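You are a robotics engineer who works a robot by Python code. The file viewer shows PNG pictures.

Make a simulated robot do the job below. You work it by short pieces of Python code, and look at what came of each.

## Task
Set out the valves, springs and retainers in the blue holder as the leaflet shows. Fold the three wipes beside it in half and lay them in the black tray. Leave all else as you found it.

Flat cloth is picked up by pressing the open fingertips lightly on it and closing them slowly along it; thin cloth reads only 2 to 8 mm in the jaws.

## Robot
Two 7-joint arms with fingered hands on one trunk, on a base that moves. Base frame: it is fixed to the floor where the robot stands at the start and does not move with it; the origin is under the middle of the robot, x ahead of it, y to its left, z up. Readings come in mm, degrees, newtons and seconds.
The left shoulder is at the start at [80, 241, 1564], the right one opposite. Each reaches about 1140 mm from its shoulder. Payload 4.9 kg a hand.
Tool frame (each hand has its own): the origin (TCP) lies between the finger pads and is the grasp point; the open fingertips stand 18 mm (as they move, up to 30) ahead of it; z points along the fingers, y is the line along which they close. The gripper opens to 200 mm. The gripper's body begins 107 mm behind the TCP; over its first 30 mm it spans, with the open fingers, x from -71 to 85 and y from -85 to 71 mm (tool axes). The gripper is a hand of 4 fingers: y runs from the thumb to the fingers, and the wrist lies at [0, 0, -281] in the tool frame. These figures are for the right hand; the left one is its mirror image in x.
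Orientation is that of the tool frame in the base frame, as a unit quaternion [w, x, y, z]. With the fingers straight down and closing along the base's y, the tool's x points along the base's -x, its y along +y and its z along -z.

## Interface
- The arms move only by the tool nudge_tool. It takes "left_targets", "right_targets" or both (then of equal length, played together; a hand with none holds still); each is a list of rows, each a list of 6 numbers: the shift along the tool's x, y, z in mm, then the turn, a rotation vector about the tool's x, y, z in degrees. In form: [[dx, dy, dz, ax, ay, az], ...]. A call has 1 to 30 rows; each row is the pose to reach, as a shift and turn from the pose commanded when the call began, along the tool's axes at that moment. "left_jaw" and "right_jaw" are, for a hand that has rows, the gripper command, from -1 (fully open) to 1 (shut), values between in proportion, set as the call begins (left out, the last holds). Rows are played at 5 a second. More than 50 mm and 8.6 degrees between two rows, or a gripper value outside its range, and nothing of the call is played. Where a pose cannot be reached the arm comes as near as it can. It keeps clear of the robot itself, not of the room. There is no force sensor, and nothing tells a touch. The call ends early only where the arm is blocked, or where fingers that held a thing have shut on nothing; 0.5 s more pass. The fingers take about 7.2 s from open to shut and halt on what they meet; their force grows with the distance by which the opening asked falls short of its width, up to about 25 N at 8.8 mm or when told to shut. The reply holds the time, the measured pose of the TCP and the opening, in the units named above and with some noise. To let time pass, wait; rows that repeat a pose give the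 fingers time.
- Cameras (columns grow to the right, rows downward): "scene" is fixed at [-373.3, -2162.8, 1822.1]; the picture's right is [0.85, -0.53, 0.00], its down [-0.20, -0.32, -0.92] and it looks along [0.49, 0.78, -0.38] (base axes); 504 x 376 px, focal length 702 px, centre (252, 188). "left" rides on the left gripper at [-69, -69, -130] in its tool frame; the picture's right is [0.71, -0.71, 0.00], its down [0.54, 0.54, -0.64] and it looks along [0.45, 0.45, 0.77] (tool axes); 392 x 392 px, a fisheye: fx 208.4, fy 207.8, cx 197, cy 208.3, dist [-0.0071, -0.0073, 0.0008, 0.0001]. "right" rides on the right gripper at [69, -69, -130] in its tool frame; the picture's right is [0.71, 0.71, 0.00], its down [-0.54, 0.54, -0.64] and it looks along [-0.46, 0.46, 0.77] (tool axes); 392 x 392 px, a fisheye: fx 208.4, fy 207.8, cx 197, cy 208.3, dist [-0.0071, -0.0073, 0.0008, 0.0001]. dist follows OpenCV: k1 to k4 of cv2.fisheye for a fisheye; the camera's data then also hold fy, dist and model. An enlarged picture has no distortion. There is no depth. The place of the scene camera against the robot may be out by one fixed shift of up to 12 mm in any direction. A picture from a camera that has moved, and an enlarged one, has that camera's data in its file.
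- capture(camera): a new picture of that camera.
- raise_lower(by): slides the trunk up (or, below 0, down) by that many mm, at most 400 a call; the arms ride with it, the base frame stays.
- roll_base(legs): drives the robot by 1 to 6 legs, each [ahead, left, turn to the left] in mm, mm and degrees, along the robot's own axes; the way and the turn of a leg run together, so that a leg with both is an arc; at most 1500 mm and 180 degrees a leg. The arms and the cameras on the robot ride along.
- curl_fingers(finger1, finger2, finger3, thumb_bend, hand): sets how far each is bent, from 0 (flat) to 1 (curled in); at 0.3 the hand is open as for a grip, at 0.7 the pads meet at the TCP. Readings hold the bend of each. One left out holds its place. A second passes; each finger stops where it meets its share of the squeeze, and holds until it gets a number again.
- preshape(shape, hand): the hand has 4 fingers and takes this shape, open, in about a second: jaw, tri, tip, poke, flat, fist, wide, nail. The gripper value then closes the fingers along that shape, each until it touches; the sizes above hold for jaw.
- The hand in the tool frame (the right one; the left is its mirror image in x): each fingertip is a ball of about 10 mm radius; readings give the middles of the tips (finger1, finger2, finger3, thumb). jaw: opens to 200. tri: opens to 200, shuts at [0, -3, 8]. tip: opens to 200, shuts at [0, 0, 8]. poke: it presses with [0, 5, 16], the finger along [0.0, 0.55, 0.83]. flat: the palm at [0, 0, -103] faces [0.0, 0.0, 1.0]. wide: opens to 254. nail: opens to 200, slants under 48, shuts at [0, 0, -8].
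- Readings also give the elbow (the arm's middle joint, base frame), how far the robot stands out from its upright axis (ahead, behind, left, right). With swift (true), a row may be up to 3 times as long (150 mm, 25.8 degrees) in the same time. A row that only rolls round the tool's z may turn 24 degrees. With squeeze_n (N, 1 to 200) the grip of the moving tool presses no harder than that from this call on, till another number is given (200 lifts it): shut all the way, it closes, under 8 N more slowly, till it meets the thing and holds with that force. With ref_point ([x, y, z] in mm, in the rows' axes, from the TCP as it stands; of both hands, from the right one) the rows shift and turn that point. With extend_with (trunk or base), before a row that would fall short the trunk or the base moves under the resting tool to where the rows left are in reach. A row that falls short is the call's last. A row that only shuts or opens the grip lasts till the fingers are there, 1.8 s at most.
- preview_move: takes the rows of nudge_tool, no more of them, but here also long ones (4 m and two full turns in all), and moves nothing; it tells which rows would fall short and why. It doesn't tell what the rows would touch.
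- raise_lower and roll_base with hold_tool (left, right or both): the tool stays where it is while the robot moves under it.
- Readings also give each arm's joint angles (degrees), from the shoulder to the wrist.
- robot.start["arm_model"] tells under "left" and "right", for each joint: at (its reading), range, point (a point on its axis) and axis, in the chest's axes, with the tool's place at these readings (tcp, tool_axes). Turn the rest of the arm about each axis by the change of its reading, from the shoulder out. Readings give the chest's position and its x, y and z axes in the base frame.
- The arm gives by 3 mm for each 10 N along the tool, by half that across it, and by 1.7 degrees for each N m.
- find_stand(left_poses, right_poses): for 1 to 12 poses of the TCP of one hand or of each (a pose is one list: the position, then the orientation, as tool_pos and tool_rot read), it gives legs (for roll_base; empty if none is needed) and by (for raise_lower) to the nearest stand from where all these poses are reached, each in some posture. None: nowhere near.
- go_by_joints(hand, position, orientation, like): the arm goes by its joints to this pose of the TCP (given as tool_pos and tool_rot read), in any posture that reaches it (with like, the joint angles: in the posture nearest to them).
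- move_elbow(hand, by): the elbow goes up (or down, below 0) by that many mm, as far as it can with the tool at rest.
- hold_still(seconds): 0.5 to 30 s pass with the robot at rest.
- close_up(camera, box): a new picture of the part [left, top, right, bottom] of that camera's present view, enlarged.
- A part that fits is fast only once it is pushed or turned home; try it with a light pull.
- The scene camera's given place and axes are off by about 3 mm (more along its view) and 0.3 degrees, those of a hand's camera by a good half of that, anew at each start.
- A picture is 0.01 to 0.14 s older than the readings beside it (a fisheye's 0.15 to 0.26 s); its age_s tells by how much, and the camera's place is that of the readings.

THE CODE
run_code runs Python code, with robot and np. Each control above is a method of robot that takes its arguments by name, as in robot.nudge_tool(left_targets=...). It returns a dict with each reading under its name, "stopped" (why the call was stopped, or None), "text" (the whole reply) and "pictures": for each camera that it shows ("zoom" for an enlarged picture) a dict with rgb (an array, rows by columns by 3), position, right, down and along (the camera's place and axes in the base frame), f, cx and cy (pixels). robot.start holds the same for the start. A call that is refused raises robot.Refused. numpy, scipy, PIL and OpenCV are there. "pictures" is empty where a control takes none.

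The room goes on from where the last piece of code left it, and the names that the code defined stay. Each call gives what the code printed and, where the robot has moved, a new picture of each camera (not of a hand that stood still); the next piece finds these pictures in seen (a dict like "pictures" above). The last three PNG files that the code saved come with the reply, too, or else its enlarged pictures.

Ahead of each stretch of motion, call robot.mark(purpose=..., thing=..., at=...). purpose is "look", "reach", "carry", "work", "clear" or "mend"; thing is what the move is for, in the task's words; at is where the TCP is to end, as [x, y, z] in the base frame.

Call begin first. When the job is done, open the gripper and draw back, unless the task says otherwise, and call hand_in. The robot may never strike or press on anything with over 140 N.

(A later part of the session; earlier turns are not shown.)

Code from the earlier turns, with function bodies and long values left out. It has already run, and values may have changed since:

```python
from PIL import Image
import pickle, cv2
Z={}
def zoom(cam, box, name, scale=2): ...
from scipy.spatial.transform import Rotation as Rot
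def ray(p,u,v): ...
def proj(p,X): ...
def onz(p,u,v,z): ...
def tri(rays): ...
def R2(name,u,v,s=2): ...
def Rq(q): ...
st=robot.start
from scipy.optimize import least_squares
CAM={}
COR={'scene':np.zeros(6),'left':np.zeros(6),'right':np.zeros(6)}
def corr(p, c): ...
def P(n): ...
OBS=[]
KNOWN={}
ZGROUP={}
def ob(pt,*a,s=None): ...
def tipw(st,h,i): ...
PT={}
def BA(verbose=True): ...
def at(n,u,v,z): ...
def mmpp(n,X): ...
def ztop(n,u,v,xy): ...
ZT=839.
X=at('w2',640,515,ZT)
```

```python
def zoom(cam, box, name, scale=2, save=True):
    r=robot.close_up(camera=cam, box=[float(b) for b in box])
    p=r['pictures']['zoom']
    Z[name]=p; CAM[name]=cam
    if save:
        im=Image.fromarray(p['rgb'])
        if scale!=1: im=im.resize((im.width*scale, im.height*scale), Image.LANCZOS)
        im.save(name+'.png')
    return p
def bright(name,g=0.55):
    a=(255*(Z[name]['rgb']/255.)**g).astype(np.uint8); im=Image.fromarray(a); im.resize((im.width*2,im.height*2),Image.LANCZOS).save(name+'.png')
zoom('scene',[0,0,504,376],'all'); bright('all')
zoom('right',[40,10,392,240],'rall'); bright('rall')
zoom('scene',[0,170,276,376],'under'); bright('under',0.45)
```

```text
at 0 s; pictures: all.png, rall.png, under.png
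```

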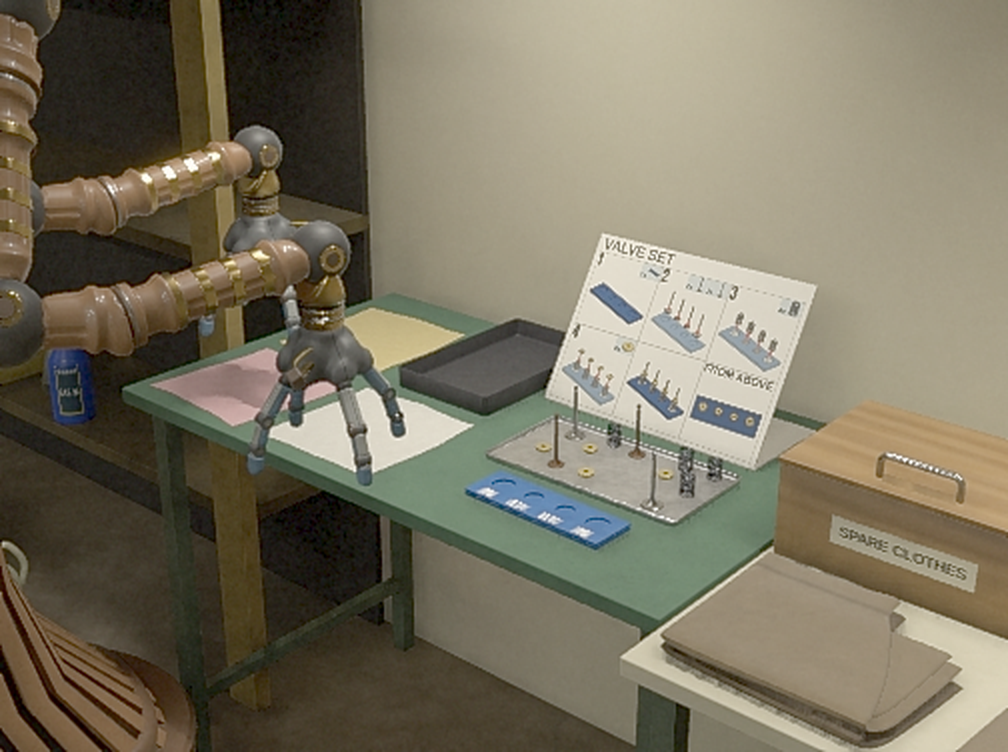

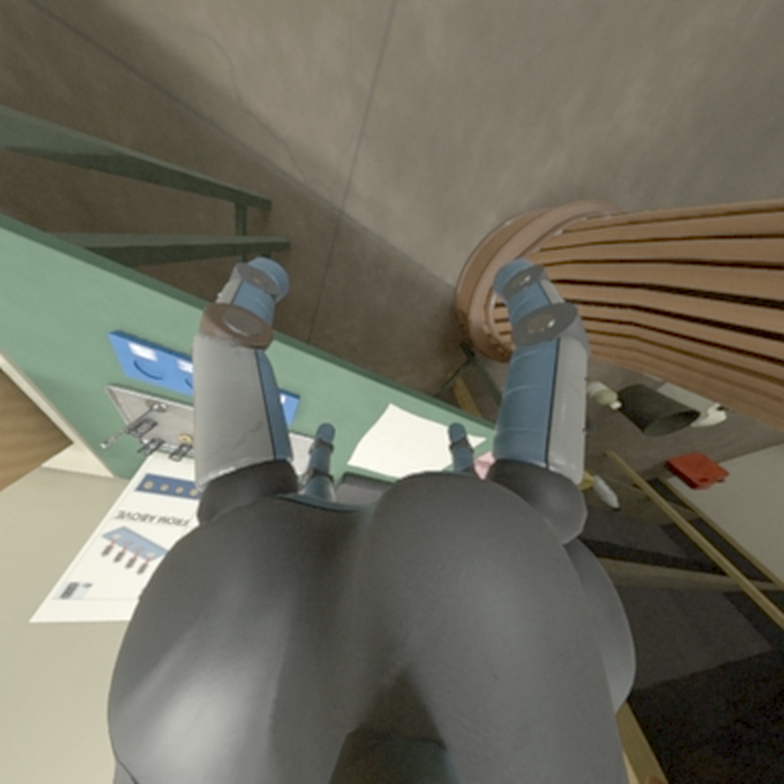

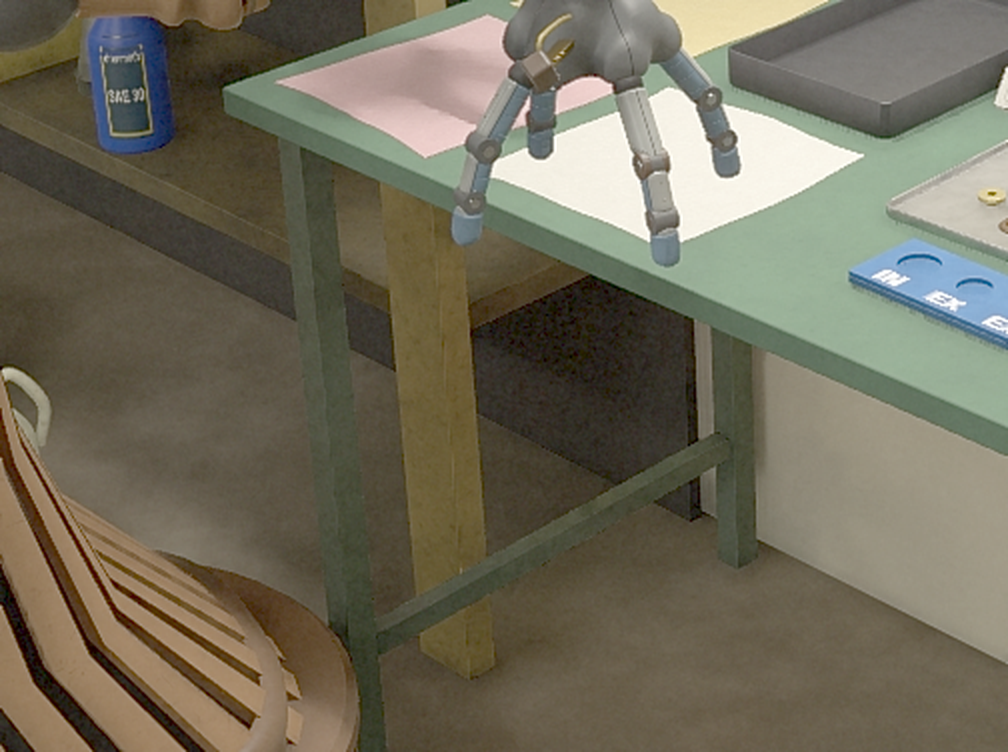

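```python
TH=np.radians(15.75); E1=np.array([np.cos(TH),np.sin(TH),0]); E2=np.array([-np.sin(TH),np.cos(TH),0]); E3=np.array([0,0,1.])
TB=np.stack([E1,E2,E3],1)
def T(X): return np.array(X)@TB
def W(a,b=None,z=None):
    return TB@(np.array([a,b,z],float) if b is not None else np.array(a,float))
print('table corners',T(PT['tc']),T(at('all',660,621,ZT)),T(at('w2',293,47,ZT)))
print('far leg foot',T(at('under',738,566,0)))
print('right feet',T(at('rall',289,243,0)),T(at('rall',271,204,0)))
for z in (760,800,840): print('side table corner',z,T(at('all',622,655,z)),T(at('all',780,462,z+170)))
print('base',[T(at('rall',*uv,100)) for uv in [(457,300),(500,225),(600,201)]])
print('leaflet',T(at('p1',411,90,ZT)),T(at('p2',995,438,ZT)))
# leaflet top
o,d=ray(P('all'),604/2,235/2); e2=T(at('p1',411,90,ZT))[1]; t=(e2-o@E2)/(d@E2); print('leaflet top',T(o+t*d))
AM=robot.start['arm_model']
def fk(h,q):
    m=AM[h]; pts=np.array(m['point']); ax=np.array(m['axis']); dq=np.radians(np.array(q)-m['at'])
    Rm=np.eye(3); t=np.zeros(3); out=[]
    for i in range(7):
        out.append(Rm@pts[i]+t)
        Ri=Rot.from_rotvec(ax[i]/np.linalg.norm(ax[i])*dq[i]).as_matrix()
        t=t+Rm@(pts[i]-Ri@pts[i]); Rm=Rm@Ri
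    return Rm@np.array(m['tcp'])+t, Rm@np.array(m['tool_axes']).T, np.array(out)
for h in ('left','right'):
    p,Rm,o=fk(h,AM[h]['at']); print(h,p,np.linalg.norm(o[3]-o[1]),np.linalg.norm(o[5]-o[3]))
for n,X in dict(pNL=PT['pNL'],pNR=PT['pNR'],pFL=PT['pFL'],wFL=PT['wFL'],wFR=PT['wFR'],yFL=PT['yFL'],hNL=PT['hNL'],hFR=PT['hFR']).items(): print(n,T(X))
```

```text
table corners [300.7  40.9 837.8] [  324.9 -1111.1   839. ] [977.2  54.  839. ]
far leg foot [926.1   1.9   0. ]
right feet [  383.1 -1056.7     0. ] [  286.9 -1144.2     0. ]
side table corner 760 [  327.2 -1051.8   760. ] [  658.7 -1073.6   930. ]
side table corner 800 [  279.  -1087.2   800. ] [  586.2 -1114.8   970. ]
side table corner 840 [  230.7 -1122.6   840. ] [  513.7 -1156.   1010. ]
base [array([ 183.7, -249.7,  100. ]), array([-111.6, -289.6,  100. ]), array([-342.9,  -13.4,  100. ])]
leaflet [ 766.4 -543.3  839. ] [ 772.8 -965.1  839. ]
leaflet top [ 919.4 -543.3 1099.9]
left [ 492.6  -30.3 -575.6] 449.13705035323017 414.8018683660912
right [ 373.  -518.9 -594.1] 449.08182995975244 414.86061514682257
pNL [339.9  11.2 840.5]
pNR [ 328.7 -235.8  840.4]
pFL [591.7  -2.1 840.5]
wFL [ 587.8 -280.3  840.5]
wFR [ 598.6 -530.3  840.6]
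yFL [878.8  17.7 840.5]
hNL [ 407.1 -691.   851.3]
hFR [ 487.9 -940.9  851.5]
at 0 s; pictures: none, as the robot has not moved
```

```python
ST=dict(robot.start)
def upd(r):
    for k,v in r.items():
        if k not in ('pictures',): ST[k]=v
    if r.get('stopped'): print('STOPPED:',r['stopped'])
    return r
def show(h='right'):
    print('t',ST['time_s'],h,'T',T(ST[h+'_tool_pos']),'W',ST[h+'_tool_pos'],'q',ST[h+'_tool_rot'],'grip',ST[h+'_grip_width'],'joints',ST[h+'_joint angles'])
    print('   tips',ST[h+'_fingertips'],ST[h+'_bend'],'elbowT',T(ST[h+'_elbow']),'chest',T(ST['chest position']))
robot.mark(purpose='reach',thing='valves',at=[float(v) for v in W(411,-970,965)])
r=upd(robot.roll_base(legs=[[96,-435,16]],hold_tool='left'))
print(r['text'])
show('right');show('left')
```

```text
time_s: 9.5
left_tool_pos: [495.0, -31.9, 986.5]
left_tool_rot: [0.001, 0.0, 1.0, 0.0]
left_grip_width: 199.9
left_shape: jaw
left_bend: [0.3, 0.3, 0.3, 0.3]
left_fingertips: [[-110.0, 0.1, 8.1], [0.2, 110.4, 8.6], [110.5, 0.2, 8.1], [0.3, -110.6, 8.2]]
left_joint angles: [-98.1, 25.3, 120.4, 126.7, -23.1, -111.5, 40.1]
left_elbow: [224.0, -324.0, 1151.0]
right_tool_pos: [660.7, -812.6, 965.7]
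right_tool_rot: [0.0, -0.139, 0.99, 0.001]
right_grip_width: 199.9
right_shape: jaw
right_bend: [0.3, 0.3, 0.3, 0.3]
right_fingertips: [[108.9, 0.0, 8.0], [-0.5, 109.4, 8.4], [-108.6, 0.0, 8.2], [0.3, -109.2, 8.2]]
right_joint angles: [-58.5, -42.6, 69.3, 117.8, 39.7, -97.5, -88.1]
right_elbow: [257.0, -914.0, 1226.0]
trunk travel left (down, up): [-583.0, 257.0]
robot x, y, heading: [152.0, -408.7, 15.9]
stands out: [550.0, 300.0, 390.0, 640.0]
chest position: [157.3, -414.4, 1564.6]
chest axes: [[0.9611, 0.2763, -0.0017], [-0.2763, 0.9611, 0.0016], [0.002, -0.0011, 1.0]]
t 9.5 right T [ 415.3 -961.4  965.7] W [660.7, -812.6, 965.7] q [0.0, -0.139, 0.99, 0.001] grip 199.9 joints [-58.5, -42.6, 69.3, 117.8, 39.7, -97.5, -88.1]
   tips [[108.9, 0.0, 8.0], [-0.5, 109.4, 8.4], [-108.6, 0.0, 8.2], [0.3, -109.2, 8.2]] [0.3, 0.3, 0.3, 0.3] elbowT [  -0.7 -949.4 1226. ] chest [  38.9 -441.5 1564.6]
t 9.5 left T [ 467.8 -165.1  986.5] W [495.0, -31.9, 986.5] q [0.001, 0.0, 1.0, 0.0] grip 199.9 joints [-98.1, 25.3, 120.4, 126.7, -23.1, -111.5, 40.1]
   tips [[-110.0, 0.1, 8.1], [0.2, 110.4, 8.6], [110.5, 0.2, 8.1], [0.3, -110.6, 8.2]] [0.3, 0.3, 0.3, 0.3] elbowT [ 127.6 -372.6 1151. ] chest [  38.9 -441.5 1564.6]
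at 9 s; pictures: scene, right, left
```

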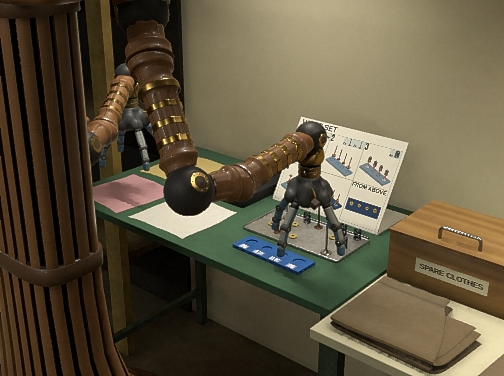

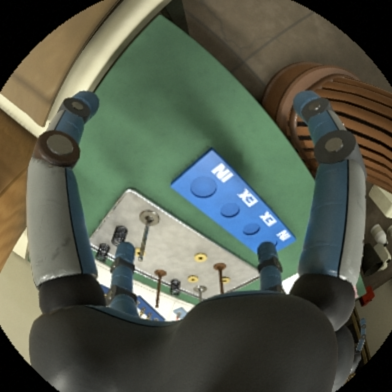

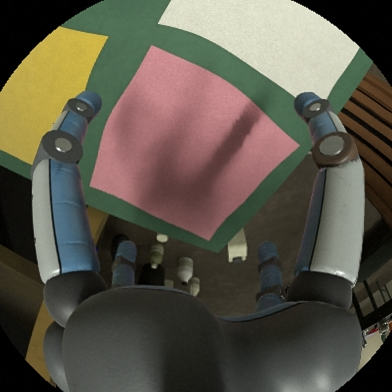

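```python
zoom('right',[160,140,260,240],'a1')
zoom('right',[85,185,185,285],'a2')
zoom('right',[170,205,300,305],'a3')
```

```text
at 9 s; pictures: a1.png, a2.png, a3.png
```

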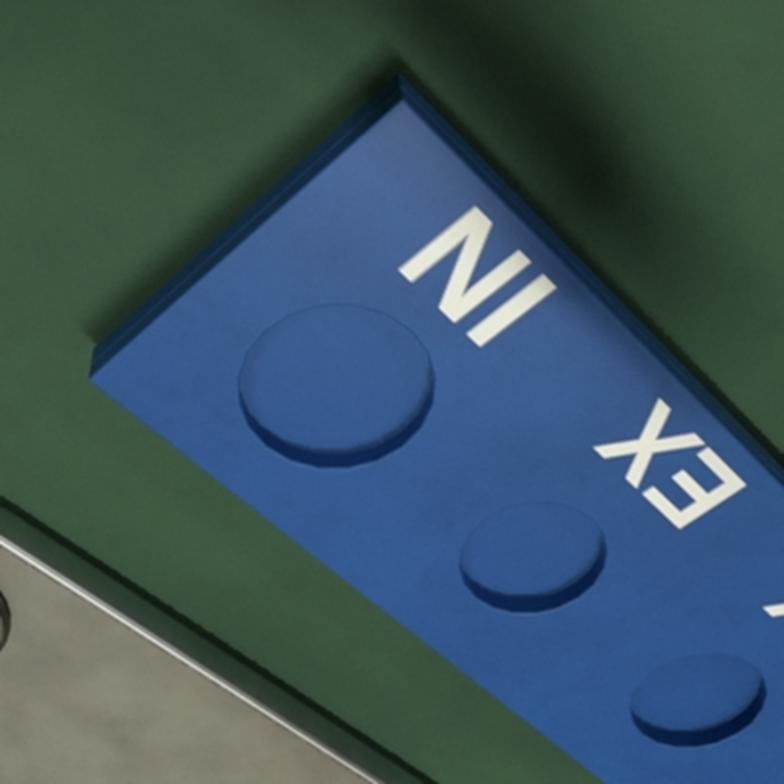

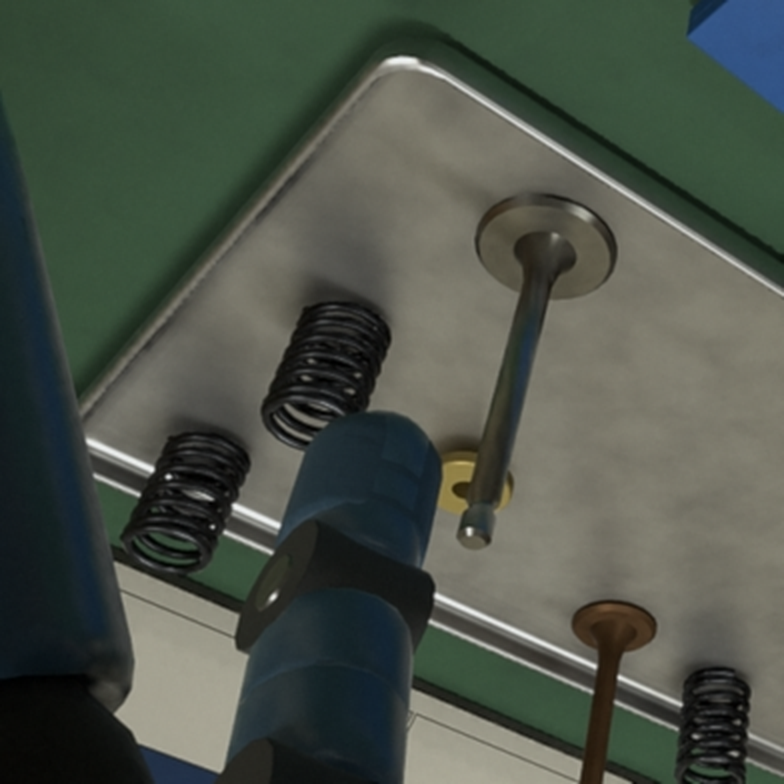

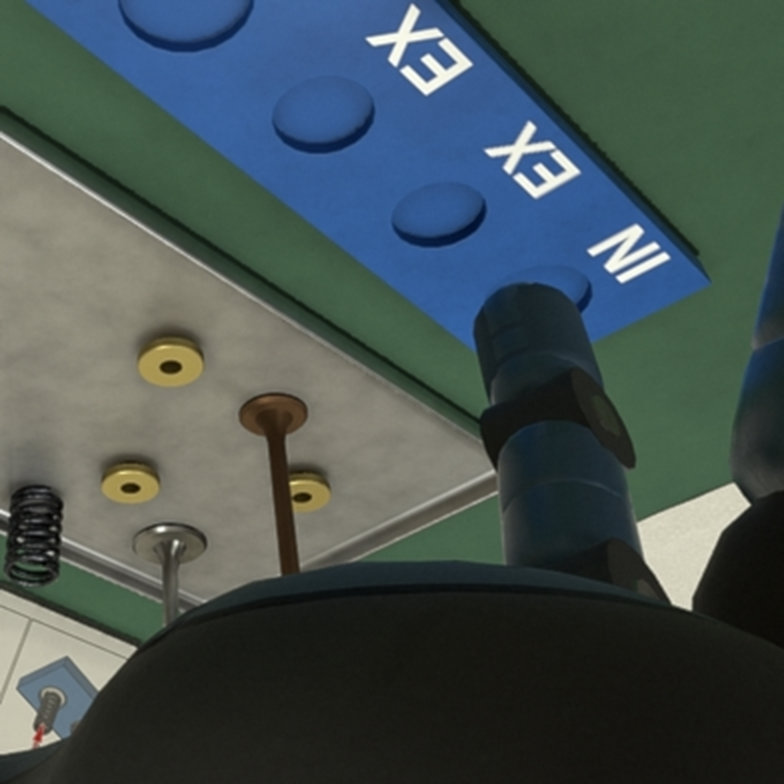

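```python
OBS[:]=[o for o in OBS if not (o[0]=='rz2' and o[3]=='hNL')]
ob('hNR',('a1',402,97),('p3',779,513)); ZGROUP['hNR']='holder'
ob('hFR',('a1',90,378),('a2',688,36)); ob('hNL',('a3',710,281))
ob('seat4',('a1',337,387),('p3',790,396)); ob('seat3',('a1',532.5,557.5),('p3',603,318)); ob('seat2',('a1',698,700.5),('p3',424,244)); ob('seat1',('p3',251,172))
for k in '1234': ZGROUP['seat'+k]='holder'
ob('V4t',('a2',474,537),('p2',369,325)); ob('V4h',('a2',546,249),('p2',354,652),s=3)
ob('V3h',('a2',614,627),('p2',259,338),s=3); ob('V2h',('a3',273,415),('p1',479,498),s=3); ob('V1h',('a3',170,543),('p1',598,319),s=3)
ob('r3',('a3',171,367),('p1',667,546)); ob('r2',('a3',131,488),('p1',691,397)); ob('r1',('a3',302,496),('p1',400,389))
for k in '1234': ZGROUP['r'+k]='ret'; ZGROUP['V'+k+'h']='head'; ZGROUP['V'+k+'t']='tip'; ZGROUP['S'+k+'t']='spr'
ob('V1t',('p1',603,16));ob('V2t',('p1',483,186));ob('V3t',('p2',272,30))
ob('S3t',('a2',167,543),('p2',750,373),s=3); ob('S1t',('a3',32,571),('p1',846,264),s=3); ob('S4t',('a2',309,416),('p2',577,472),s=4); ob('S2t',('p2',569,308))
G=BA()
for k in sorted(PT): print(k,T(PT[k]))
```

```text
{'scene': array([ 3.6 ,  9.63,  7.96, -0.14,  0.18,  0.04]), 'left': array([-0.71, -1.19, -1.77,  0.08,  0.03, -0.05]), 'right': array([-0.26, -0.98,  0.25,  0.09,  0.32,  0.06])} {'cloth': np.float64(840.2981036604122), 'head': np.float64(846.0623081488432), 'holder': np.float64(851.8731355189228), 'ret': np.float64(852.1402614671233), 'spr': np.float64(878.3606188118225), 'tip': np.float64(931.3086714203349)} 11.088177164287492
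S1t [ 686.3 -754.7  878.4]
S2t [ 693.  -888.5  878.4]
S3t [ 691.9 -942.   878.3]
S4t [ 619.7 -942.3  878.4]
V1h [ 672.5 -685.6  846.1]
V1t [ 672.5 -685.   931.3]
V2h [ 571.7 -730.1  846.1]
V2t [ 570.6 -730.4  931.3]
V3h [ 683.2 -803.   846.1]
V3t [ 682.1 -803.7  931.3]
V4h [ 562.7 -921.2  846.1]
V4t [ 561.8 -921.6  931.3]
hFL [ 486.9 -690.3  851.8]
hFR [ 486.3 -940.1  852. ]
hNL [ 407.6 -691.1  851.8]
hNR [ 406.8 -940.1  851.9]
lf3 [ 361.6 -139.3  978.2]
pFL [592.7  -1.6 840.3]
pNL [341.2  11.5 840.3]
pNR [ 329.9 -235.2  840.3]
r1 [ 596.6 -682.9  852.1]
r2 [ 642.8 -740.1  852.1]
r3 [ 572.8 -788.7  852.1]
r4 [ 648.4 -882.9  852.2]
rf1 [ 113.6 -576.2  957.8]
rf2 [ 249.5 -500.9  957.9]
rf3 [ 325.2 -636.7  958. ]
rth [ 190.  -712.3  956.9]
seat1 [ 455.8 -725.   851.9]
seat2 [ 455.3 -785.1  851.9]
seat3 [ 455.  -845.2  851.9]
seat4 [ 454.5 -905.5  851.9]
tc [302.   40.8 838. ]
wFL [ 588.5 -279.7  840.3]
wFR [ 598.9 -529.   840.3]
yFL [879.6  18.4 840.3]
at 9 s; pictures: none, as the robot has not moved
```

```python
from scipy.spatial.transform import Slerp
from scipy.interpolate import CubicSpline, PchipInterpolator
def Rz(a): return Rot.from_euler('z',a,degrees=True).as_matrix()
def Rdown(yaw): return Rz(yaw+np.degrees(TH))@np.diag([-1.,1,-1])   # yaw against the table axes
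def meas(h): return np.array(ST[h+'_tool_pos'],float), Rq(ST[h+'_tool_rot'])
CMD={h:meas(h) for h in ('left','right')}
def torows(h,poses):
    p0,R0=CMD[h]
    return [[float(v) for v in np.r_[R0.T@(p-p0),np.degrees(Rot.from_matrix(R0.T@Rm).as_rotvec())]] for p,Rm in poses]
def polyline(pts,rad):
    # rounded polyline, dense
    pts=[np.array(p,float) for p in pts]; out=[pts[0]]
    for i in range(1,len(pts)-1):
        a,b,c=pts[i-1],pts[i],pts[i+1]; la,lc=np.linalg.norm(a-b),np.linalg.norm(c-b)
        rr=rad[i-1] if hasattr(rad,'__len__') else rad
        ra=min(rr,la*(0.5 if i>1 else 1)); rc=min(rr,lc*(0.5 if i<len(pts)-2 else 1))
        A=b+(a-b)/la*ra; C=b+(c-b)/lc*rc
        for t in np.linspace(0,1,15): out.append((1-t)**2*A+2*t*(1-t)*b+t*t*C)
    out.append(pts[-1]); return np.array(out)
def ease(n,kind='both'):
    t=np.arange(1,n+1)/n
    return {'both':0.5-0.5*np.cos(np.pi*t),'lin':t,'out':np.sin(t*np.pi/2),'in':1-np.cos(t*np.pi/2)}[kind]
def plan(h,wps,R1=None,n=None,v=28,rad=25,kind='both',rwin=(0,1)):
    # wps in table axes; v = mean mm per row
    p0,R0=CMD[h]; R1=R0 if R1 is None else R1
    d=polyline([p0]+[W(w) for w in wps],rad); s=np.r_[0,np.cumsum(np.linalg.norm(np.diff(d,axis=0),axis=1))]
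    rv=Rot.from_matrix(R0.T@R1).as_rotvec(); ang=np.degrees(np.linalg.norm(rv))
    if n is None: n=int(max(2,np.ceil(s[-1]/v),np.ceil(ang/5/(rwin[1]-rwin[0]))))
    poses=[]
    for e in ease(n,kind):
        p=np.array([np.interp(e*s[-1],s,d[:,i]) for i in range(3)])
        f=np.clip((e-rwin[0])/(rwin[1]-rwin[0]),0,1)
        poses.append((p,R0@Rot.from_rotvec(rv*f).as_matrix()))
    return poses
def jaw(w): return float(np.clip(1-w/100,-1,1))
def play(right=None,left=None,rw=None,lw=None,**kw):
    a=dict(kw); n=max(len(right or []),len(left or []))
    for h,ps,w in (('right',right,rw),('left',left,lw)):
        if ps:
            ps=ps+[ps[-1]]*(n-len(ps)); a[h+'_targets']=torows(h,ps)
            if w is not None: a[h+'_jaw']=jaw(w)
    r=upd(robot.nudge_tool(**a))
    for h,ps in (('right',right),('left',left)):
        if ps:
            CMD[h]=ps[-1]; p,Rm=meas(h)
            print(h,'t',ST['time_s'],'T',T(p),'err',T(p-CMD[h][0]),'rot err',np.degrees(Rot.from_matrix(Rm@CMD[h][1].T).as_rotvec()).round(2).tolist(),'grip',ST[h+'_grip_width'])
            if r.get('stopped'): CMD[h]=meas(h)
    if r.get('stopped'): print(r['text'])
    return r
def mark(purpose,thing,t): robot.mark(purpose=purpose,thing=thing,at=[round(float(v),1) for v in W(t)])
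RW=Rdown(-45)
ps=plan('right',[(562,-921.5,985)],RW,n=16)
print(robot.preview_move(right_targets=torows('right',ps))['text'])
mark('reach','steel valve',(562,-921.5,925))
r=play(right=ps,rw=44)
show()
```

```text
every row is in reach
right fingertips at the last pose, as now bent (base frame): [[695.0, -681.0, 978.0], [843.0, -639.0, 978.0], [885.0, -787.0, 978.0], [736.0, -830.0, 978.0]]
right t 13.6 T [ 561.2 -920.5  986.2] err [-0.8  1.   1.2] rot err [-0.11, 0.03, 0.18] grip 42.4
t 13.6 right T [ 561.2 -920.5  986.2] W [790.0, -733.6, 986.2] q [0.0, 0.251, 0.968, -0.001] grip 42.4 joints [-87.7, -37.0, 90.1, 106.5, 37.9, -103.1, -37.1]
   tips [[31.6, -0.4, 8.0], [-0.2, 30.6, 8.7], [-30.5, 0.9, 8.1], [-0.2, -32.0, 9.1]] [0.61, 0.61, 0.61, 0.62] elbowT [ 149.7 -950.3 1207. ] chest [  40.1 -441.9 1564.1]
at 14 s; pictures: scene, right
```

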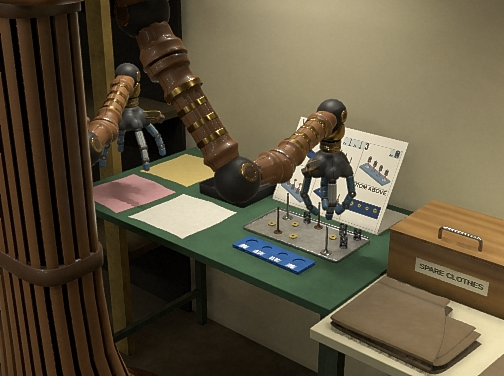

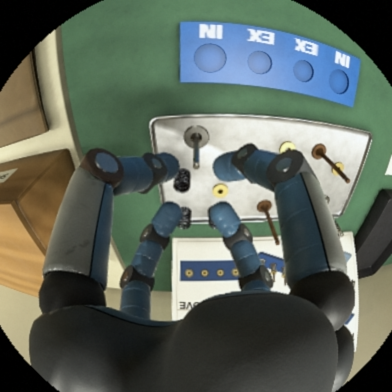

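```python
zoom('right',[150,115,250,215],'b1')
zoom('right',[170,10,370,120],'b2')
zoom('scene',[275,160,385,262],'b3')
```

```text
at 14 s; pictures: b1.png, b2.png, b3.png
```

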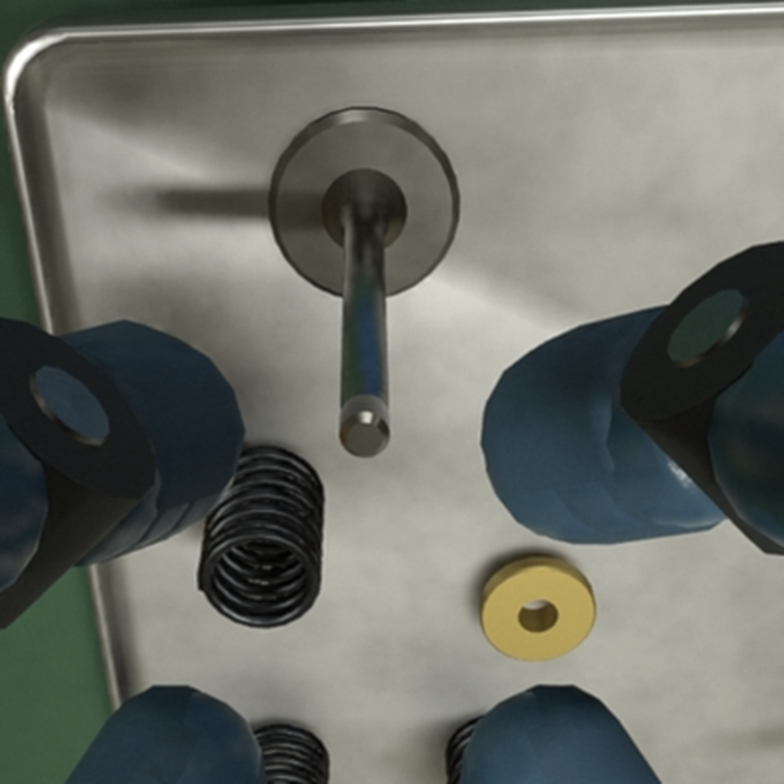

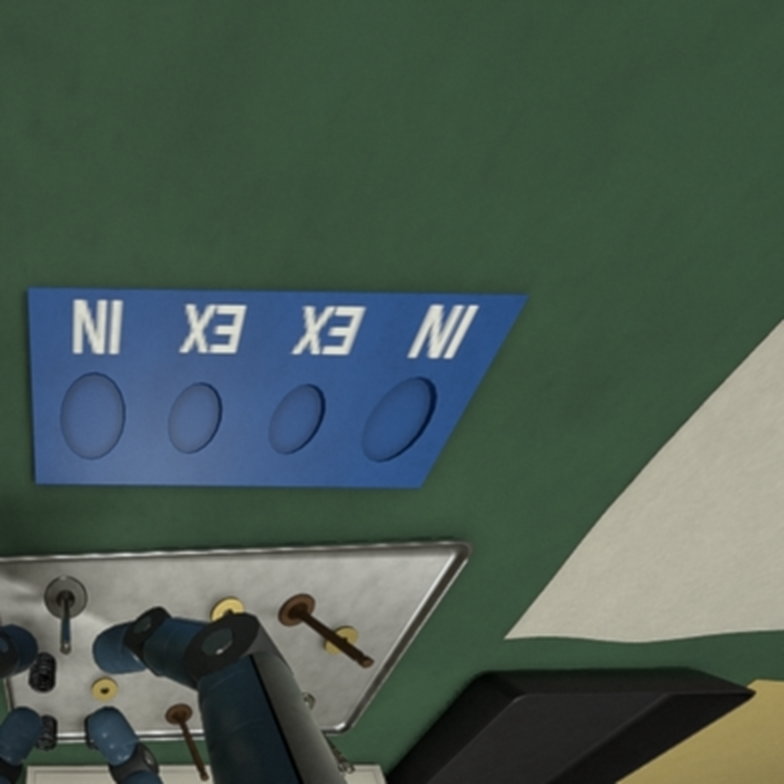

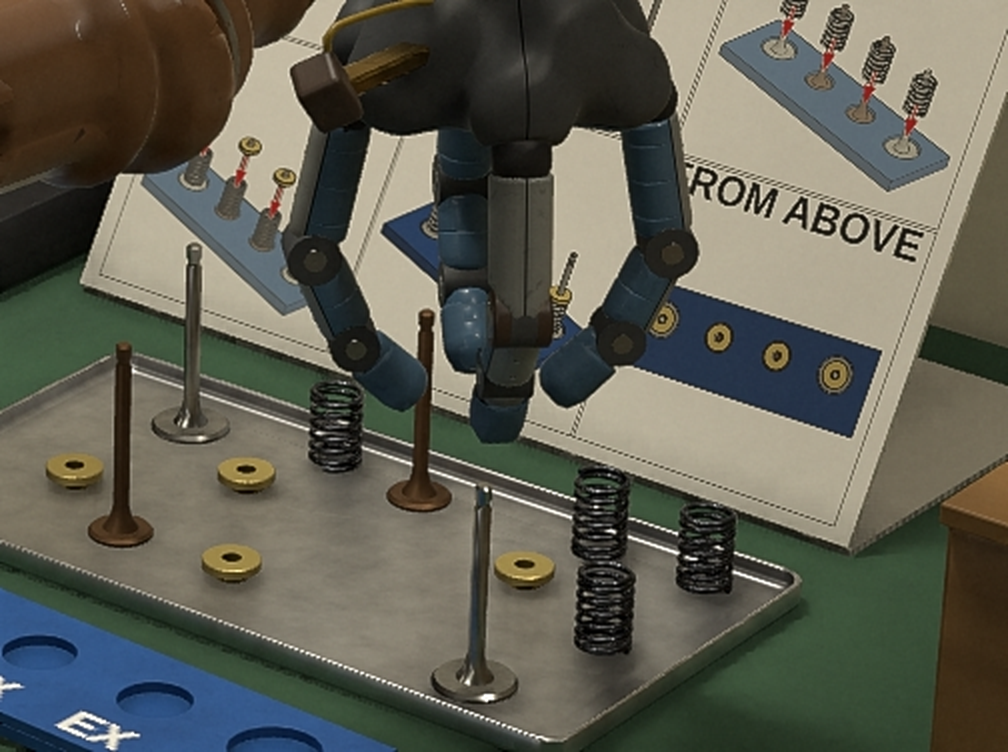

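```python
ob('V4t',('b1',365,434),('b3',484,487)); ob('V4h',('b1',364,205),s=3); ob('r4',('b1',538,616),('b3',524,563)); ob('S4t',('b1',259,582),('b3',606,574),s=3)
ob('hNR',('b2',28,288));ob('hNL',('b2',530,294));ob('hFR',('b2',36,483));ob('hFL',('b2',423,487)); ob('wFR',('b2',504,637)); ob('V2t',('b2',367,662),('b3',123,346))
G=BA()
for k in sorted(PT):
    if k[0] in 'VSrsh' and k[1]!='f': print(k,T(PT[k]))
for i in range(5):
    r=robot.capture(camera='right'); p=r['pictures']['right']
    print(r.get('time_s'),r.get('right_tool_pos'),r.get('right_tool_rot'),r.get('right_fingertips'),p['position'],p['along'].tolist())
```

```text
{'scene': array([ 3.51,  9.36,  6.66, -0.13,  0.19,  0.02]), 'left': array([-0.82, -1.2 , -2.05,  0.09,  0.02, -0.05]), 'right': array([-0.84, -0.78,  2.24, -0.03,  0.31, -0.  ])} {'cloth': np.float64(840.3867078193074), 'head': np.float64(845.4876855537642), 'holder': np.float64(851.2922690147404), 'ret': np.float64(851.7927913818679), 'spr': np.float64(876.2234893479375), 'tip': np.float64(930.0813965538039)} 16.75353211891529
S1t [ 690.9 -751.7  876.2]
S2t [ 697.8 -886.   876.2]
S3t [ 696.3 -940.   876.2]
S4t [ 624.9 -940.1  876.2]
V1h [ 674.4 -684.6  845.5]
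V1t [ 675.7 -683.   930.1]
V2h [ 573.4 -729.3  845.5]
V2t [ 573.1 -729.   930.1]
V3h [ 685.1 -802.1  845.5]
V3t [ 685.4 -801.8  930.1]
V4h [ 564.2 -920.4  845.5]
V4t [ 564.4 -920.3  930.1]
hFL [ 488.3 -689.4  851.3]
hFR [ 487.9 -939.4  851.4]
hNL [ 409.  -690.2  851.2]
hNR [ 408.6 -939.4  851.3]
r1 [ 598.  -682.3  851.8]
r2 [ 644.3 -739.5  851.8]
r3 [ 574.2 -788.1  851.8]
r4 [ 650.5 -882.3  851.8]
rth [ 190.2 -712.4  957. ]
seat1 [ 457.3 -724.2  851.3]
seat2 [ 456.9 -784.5  851.3]
seat3 [ 456.6 -844.6  851.3]
seat4 [ 456.1 -904.9  851.3]
None None None None [ 695.9 -759.9 1115.8] [0.6186, 0.1751, -0.7659]
None None None None [ 695.9 -759.9 1115.8] [0.6186, 0.1751, -0.7659]
None None None None [ 695.9 -759.9 1115.8] [0.6186, 0.1751, -0.7659]
None None None None [ 695.9 -759.9 1115.8] [0.6186, 0.1751, -0.7659]
None None None None [ 695.9 -759.9 1115.8] [0.6186, 0.1751, -0.7659]
at 14 s; pictures: none, as the robot has not moved
```

```python
def circ(c,r,n=60): 
    a=np.linspace(0,2*np.pi,n); return np.array(c)+r*(np.cos(a)[:,None]*E1+np.sin(a)[:,None]*E2)
def overlay(name,curves=(),balls=(),pts=(),out=None,g=1.0):
    p=P(name); a=(255*(Z[name]['rgb']/255.)**g).astype(np.uint8)
    im=cv2.resize(a,None,fx=2,fy=2,interpolation=cv2.INTER_CUBIC)
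    for c in curves:
        uv=2*proj(p,np.array(c))-0.5; cv2.polylines(im,[(uv*16).astype(np.int32)],False,(255,0,0),1,cv2.LINE_AA,4)
    for X,rr in balls:
        d=np.array(X)-p['position']; L=np.linalg.norm(d); d/=L; a1=np.cross(d,[0,0,1.]); a1/=np.linalg.norm(a1); a2=np.cross(d,a1)
        t=np.linspace(0,2*np.pi,60); c=X+rr*(np.cos(t)[:,None]*a1+np.sin(t)[:,None]*a2)
        uv=2*proj(p,c)-0.5; cv2.polylines(im,[(uv*16).astype(np.int32)],False,(0,255,0),1,cv2.LINE_AA,4)
    for X in pts:
        u,v=2*proj(p,X); cv2.drawMarker(im,(int(round(u-.5)),int(round(v-.5))),(255,255,0),cv2.MARKER_CROSS,12,1)
    Image.fromarray(im).save((out or name+'_o')+'.png')
def tips(h='right'): return [tipw(ST,h,i) for i in range(4)]
zoom('right',[140,135,255,250],'b4',save=False)
zoom('scene',[300,190,360,235],'b5',save=False)
overlay('b4',balls=[(t,10) for t in tips()],pts=[PT['V4t'],PT['r4']],g=0.7)
overlay('b5',balls=[(t,10) for t in tips()],pts=[PT['V4t'],PT['r4']],g=0.7)
```

```text
at 14 s; pictures: b4_o.png, b5_o.png
```

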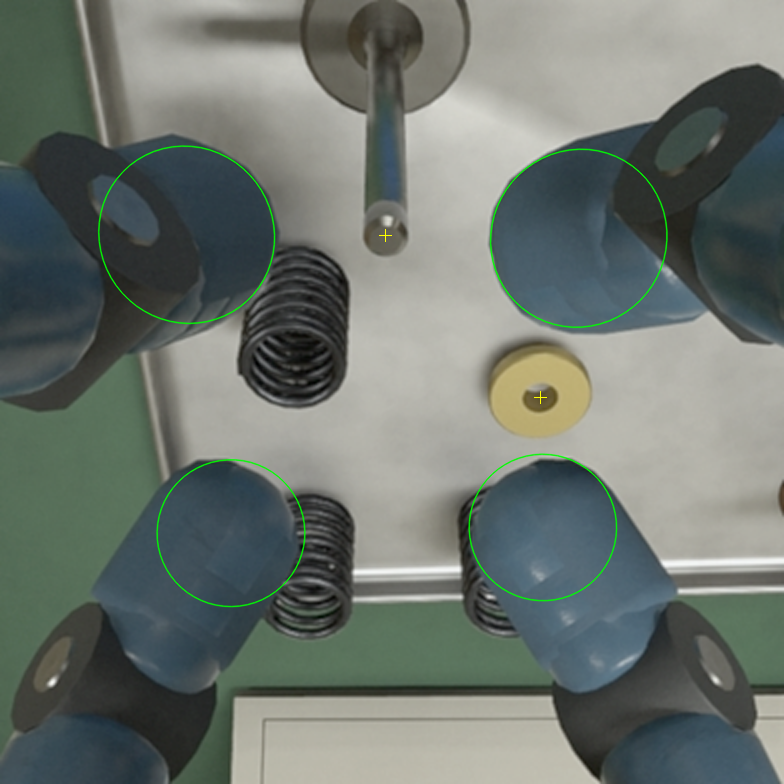

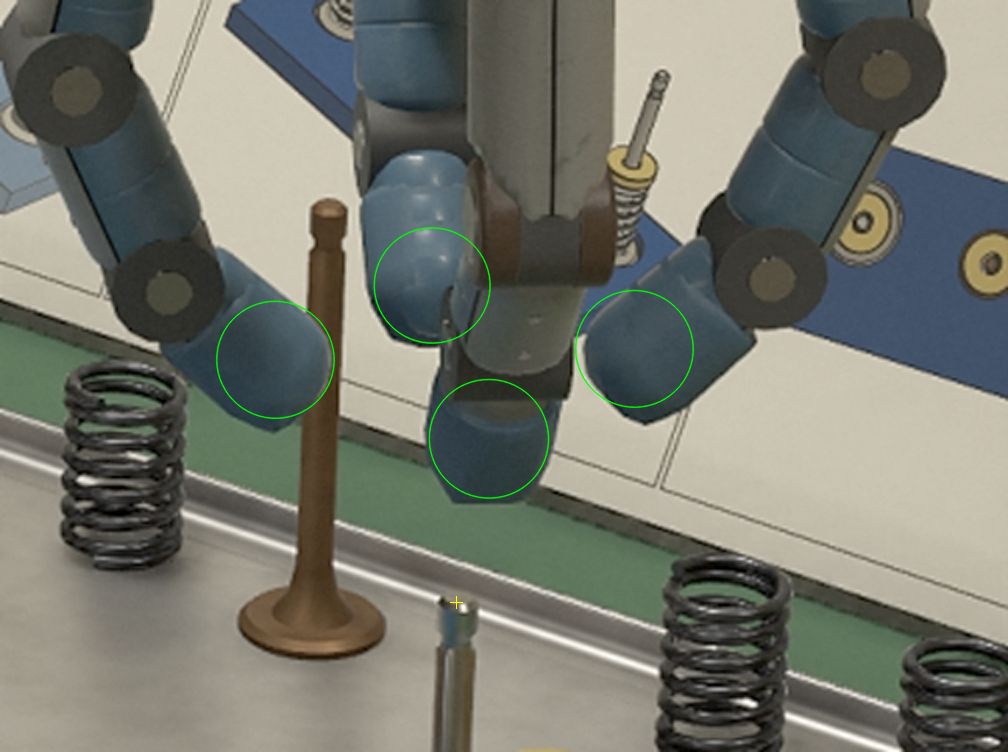

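```python
def rebase(h,rot=True):
    p,Rm=meas(h); CMD[h]=(p,Rm if rot else CMD[h][1])
def hold(h,n=1): return [CMD[h]]*n
rebase('right')
mark('reach','steel valve',(564,-920.3,923))
r=play(right=plan('right',[(564,-920.3,955),(564,-920.3,923)],RW,n=5),rw=22)
show()
zoom('right',[165,150,230,215],'c1',save=False)
overlay('c1',balls=[(t,10) for t in tips()],pts=[PT['V4t']],g=0.7)
zoom('scene',[300,200,380,260],'c2',save=False)
overlay('c2',balls=[(t,10) for t in tips()],pts=[PT['V4t']],g=0.7)
```

```text
right t 15.1 T [ 563.9 -920.6  922.9] err [-0.1 -0.3 -0.1] rot err [-0.08, 0.14, 0.18] grip 21.1
t 15.1 right T [ 563.9 -920.6  922.9] W [792.6, -733.0, 922.9] q [-0.001, 0.251, 0.968, -0.001] grip 21.1 joints [-87.1, -35.1, 86.5, 99.7, 35.1, -95.9, -39.3]
   tips [[20.8, 0.2, 7.5], [-0.3, 19.4, 7.7], [-19.9, 0.1, 8.7], [0.2, -20.8, 8.1]] [0.66, 0.66, 0.66, 0.66] elbowT [ 147.4 -936.2 1197. ] chest [  40.1 -441.8 1564.2]
at 15 s; pictures: scene, right, c1_o.png, c2_o.png
```

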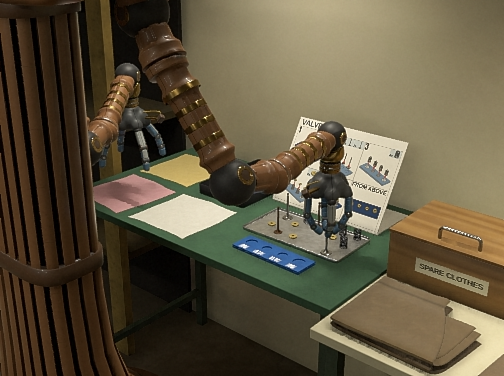

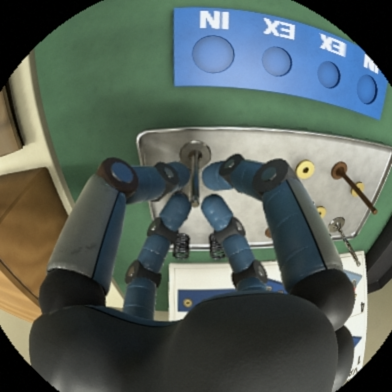

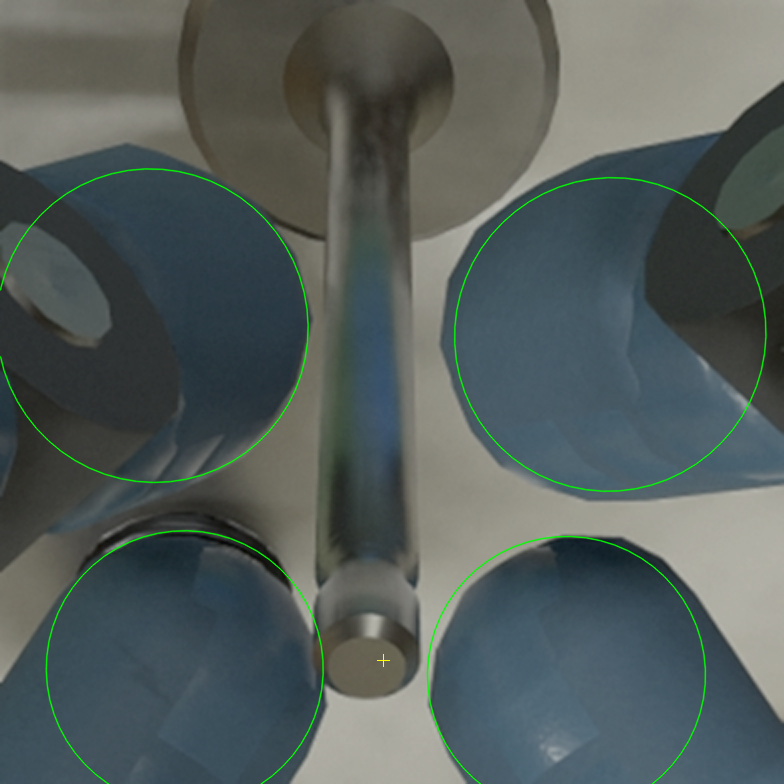

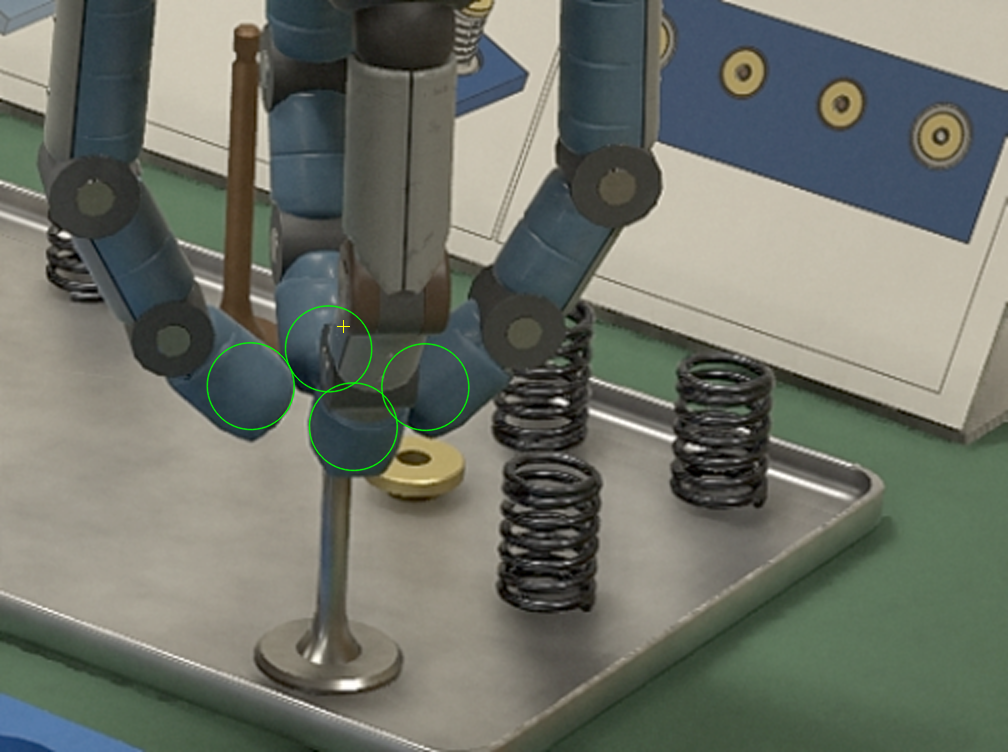

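```python
r=play(right=hold('right',2),rw=0,squeeze_n=8)
show()
zoom('right',[165,140,240,215],'c3',save=False)
overlay('c3',balls=[(t,10) for t in tips()],pts=[PT['V4t']],g=0.7)
zoom('scene',[300,200,380,260],'c4',save=False)
overlay('c4',balls=[(t,10) for t in tips()],pts=[PT['V4t']],g=0.7)
```

```text
right t 16.8 T [ 563.7 -920.3  922.5] err [-0.3  0.  -0.5] rot err [-0.11, 0.03, 0.18] grip 0.0
t 16.8 right T [ 563.7 -920.3  922.5] W [792.3, -732.7, 922.5] q [0.0, 0.251, 0.968, -0.001] grip 0.0 joints [-87.1, -35.1, 86.4, 99.7, 35.0, -95.9, -39.3]
   tips [[11.1, -0.3, 8.9], [0.6, 12.2, 9.1], [-11.7, 1.3, 9.0], [1.1, -8.8, 9.2]] [0.69, 0.68, 0.69, 0.7] elbowT [ 147.4 -936.2 1197. ] chest [  40.1 -441.8 1564.1]
at 17 s; pictures: scene, right, c3_o.png, c4_o.png
```

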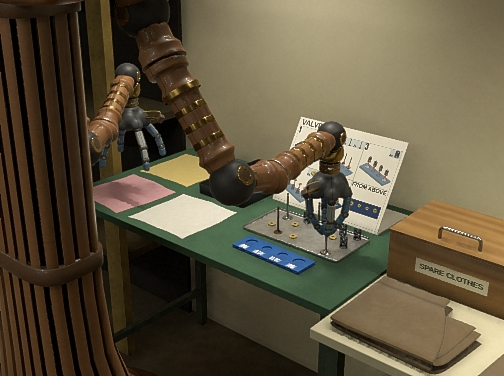

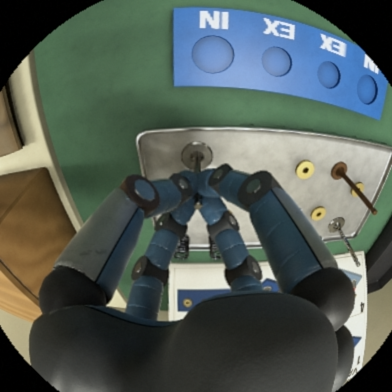

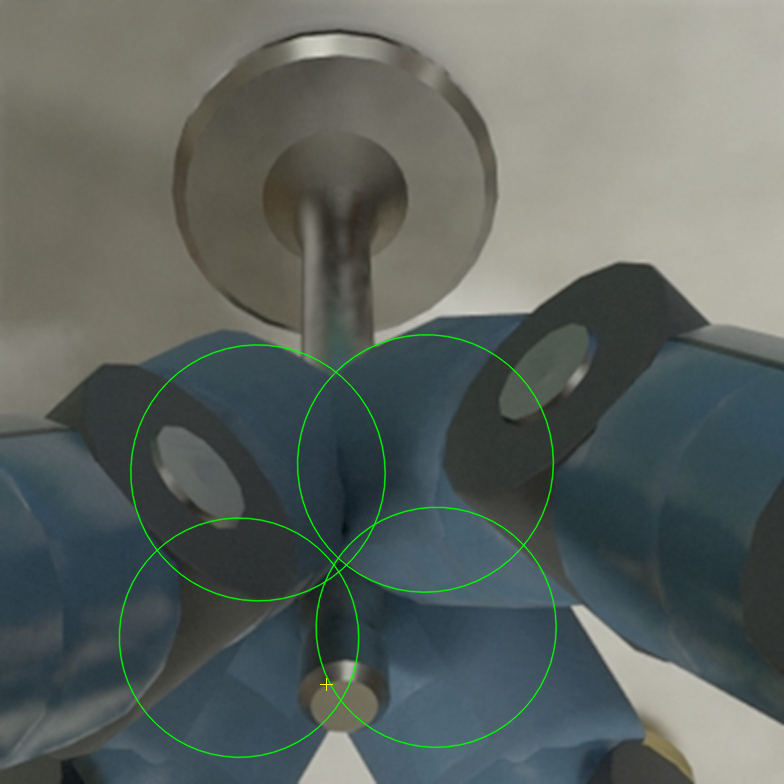

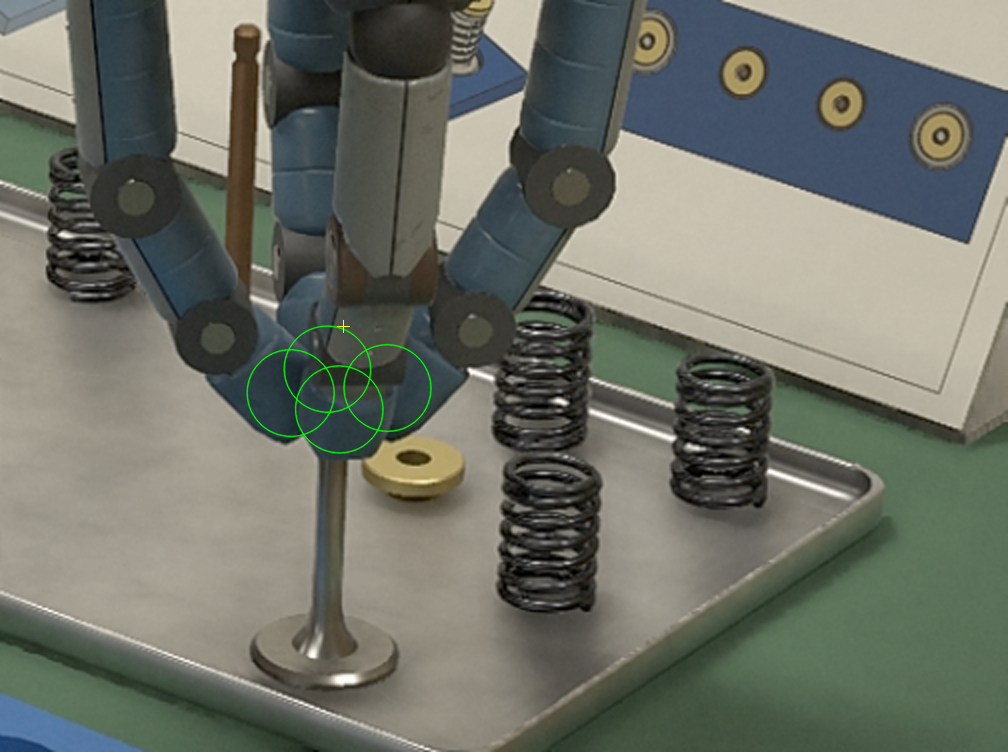

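```python
mark('carry','steel valve',(455,-906,927))
r=play(right=plan('right',[(564,-920.3,955),(455,-906,955),(455,-906,938)],RW,v=18,rad=18))
show()
def zat(cam,X,half,name,save=False):
    p=robot.capture(camera=cam)['pictures'][cam]; u,v=proj(corr(p,COR[cam]),X)
    a=half*(1 if cam!='scene' else 504/376); W_,H_=(504,376) if cam=='scene' else (392,392)
    u=np.clip(u,a,W_-a); v=np.clip(v,half,H_-half)
    return zoom(cam,[round(u-a),round(v-half),round(u+a),round(v+half)],name,save=save)
zat('right',PT['seat4'],33,'d1'); overlay('d1',curves=[circ(PT['seat4'],18.75)],g=0.7)
zat('scene',PT['seat4']+[0,0,30],31,'d2'); overlay('d2',curves=[circ(PT['seat4'],18.75)],g=0.7)
```

```text
right t 19.1 T [ 454.9 -905.8  937.9] err [-0.1  0.2 -0.1] rot err [-0.08, 0.14, -0.3] grip 0.0
t 19.1 right T [ 454.9 -905.8  937.9] W [683.7, -748.3, 937.9] q [-0.001, 0.255, 0.967, -0.001] grip 0.0 joints [-63.0, -35.8, 67.9, 115.3, 33.2, -98.5, -39.3]
   tips [[10.7, 1.8, 7.7], [0.3, 11.9, 10.1], [-10.6, -0.4, 8.6], [1.1, -8.8, 9.2]] [0.69, 0.68, 0.69, 0.7] elbowT [  39.9 -919.4 1194. ] chest [  39.5 -441.7 1565.2]
at 19 s; pictures: scene, right, d1_o.png, d2_o.png
```

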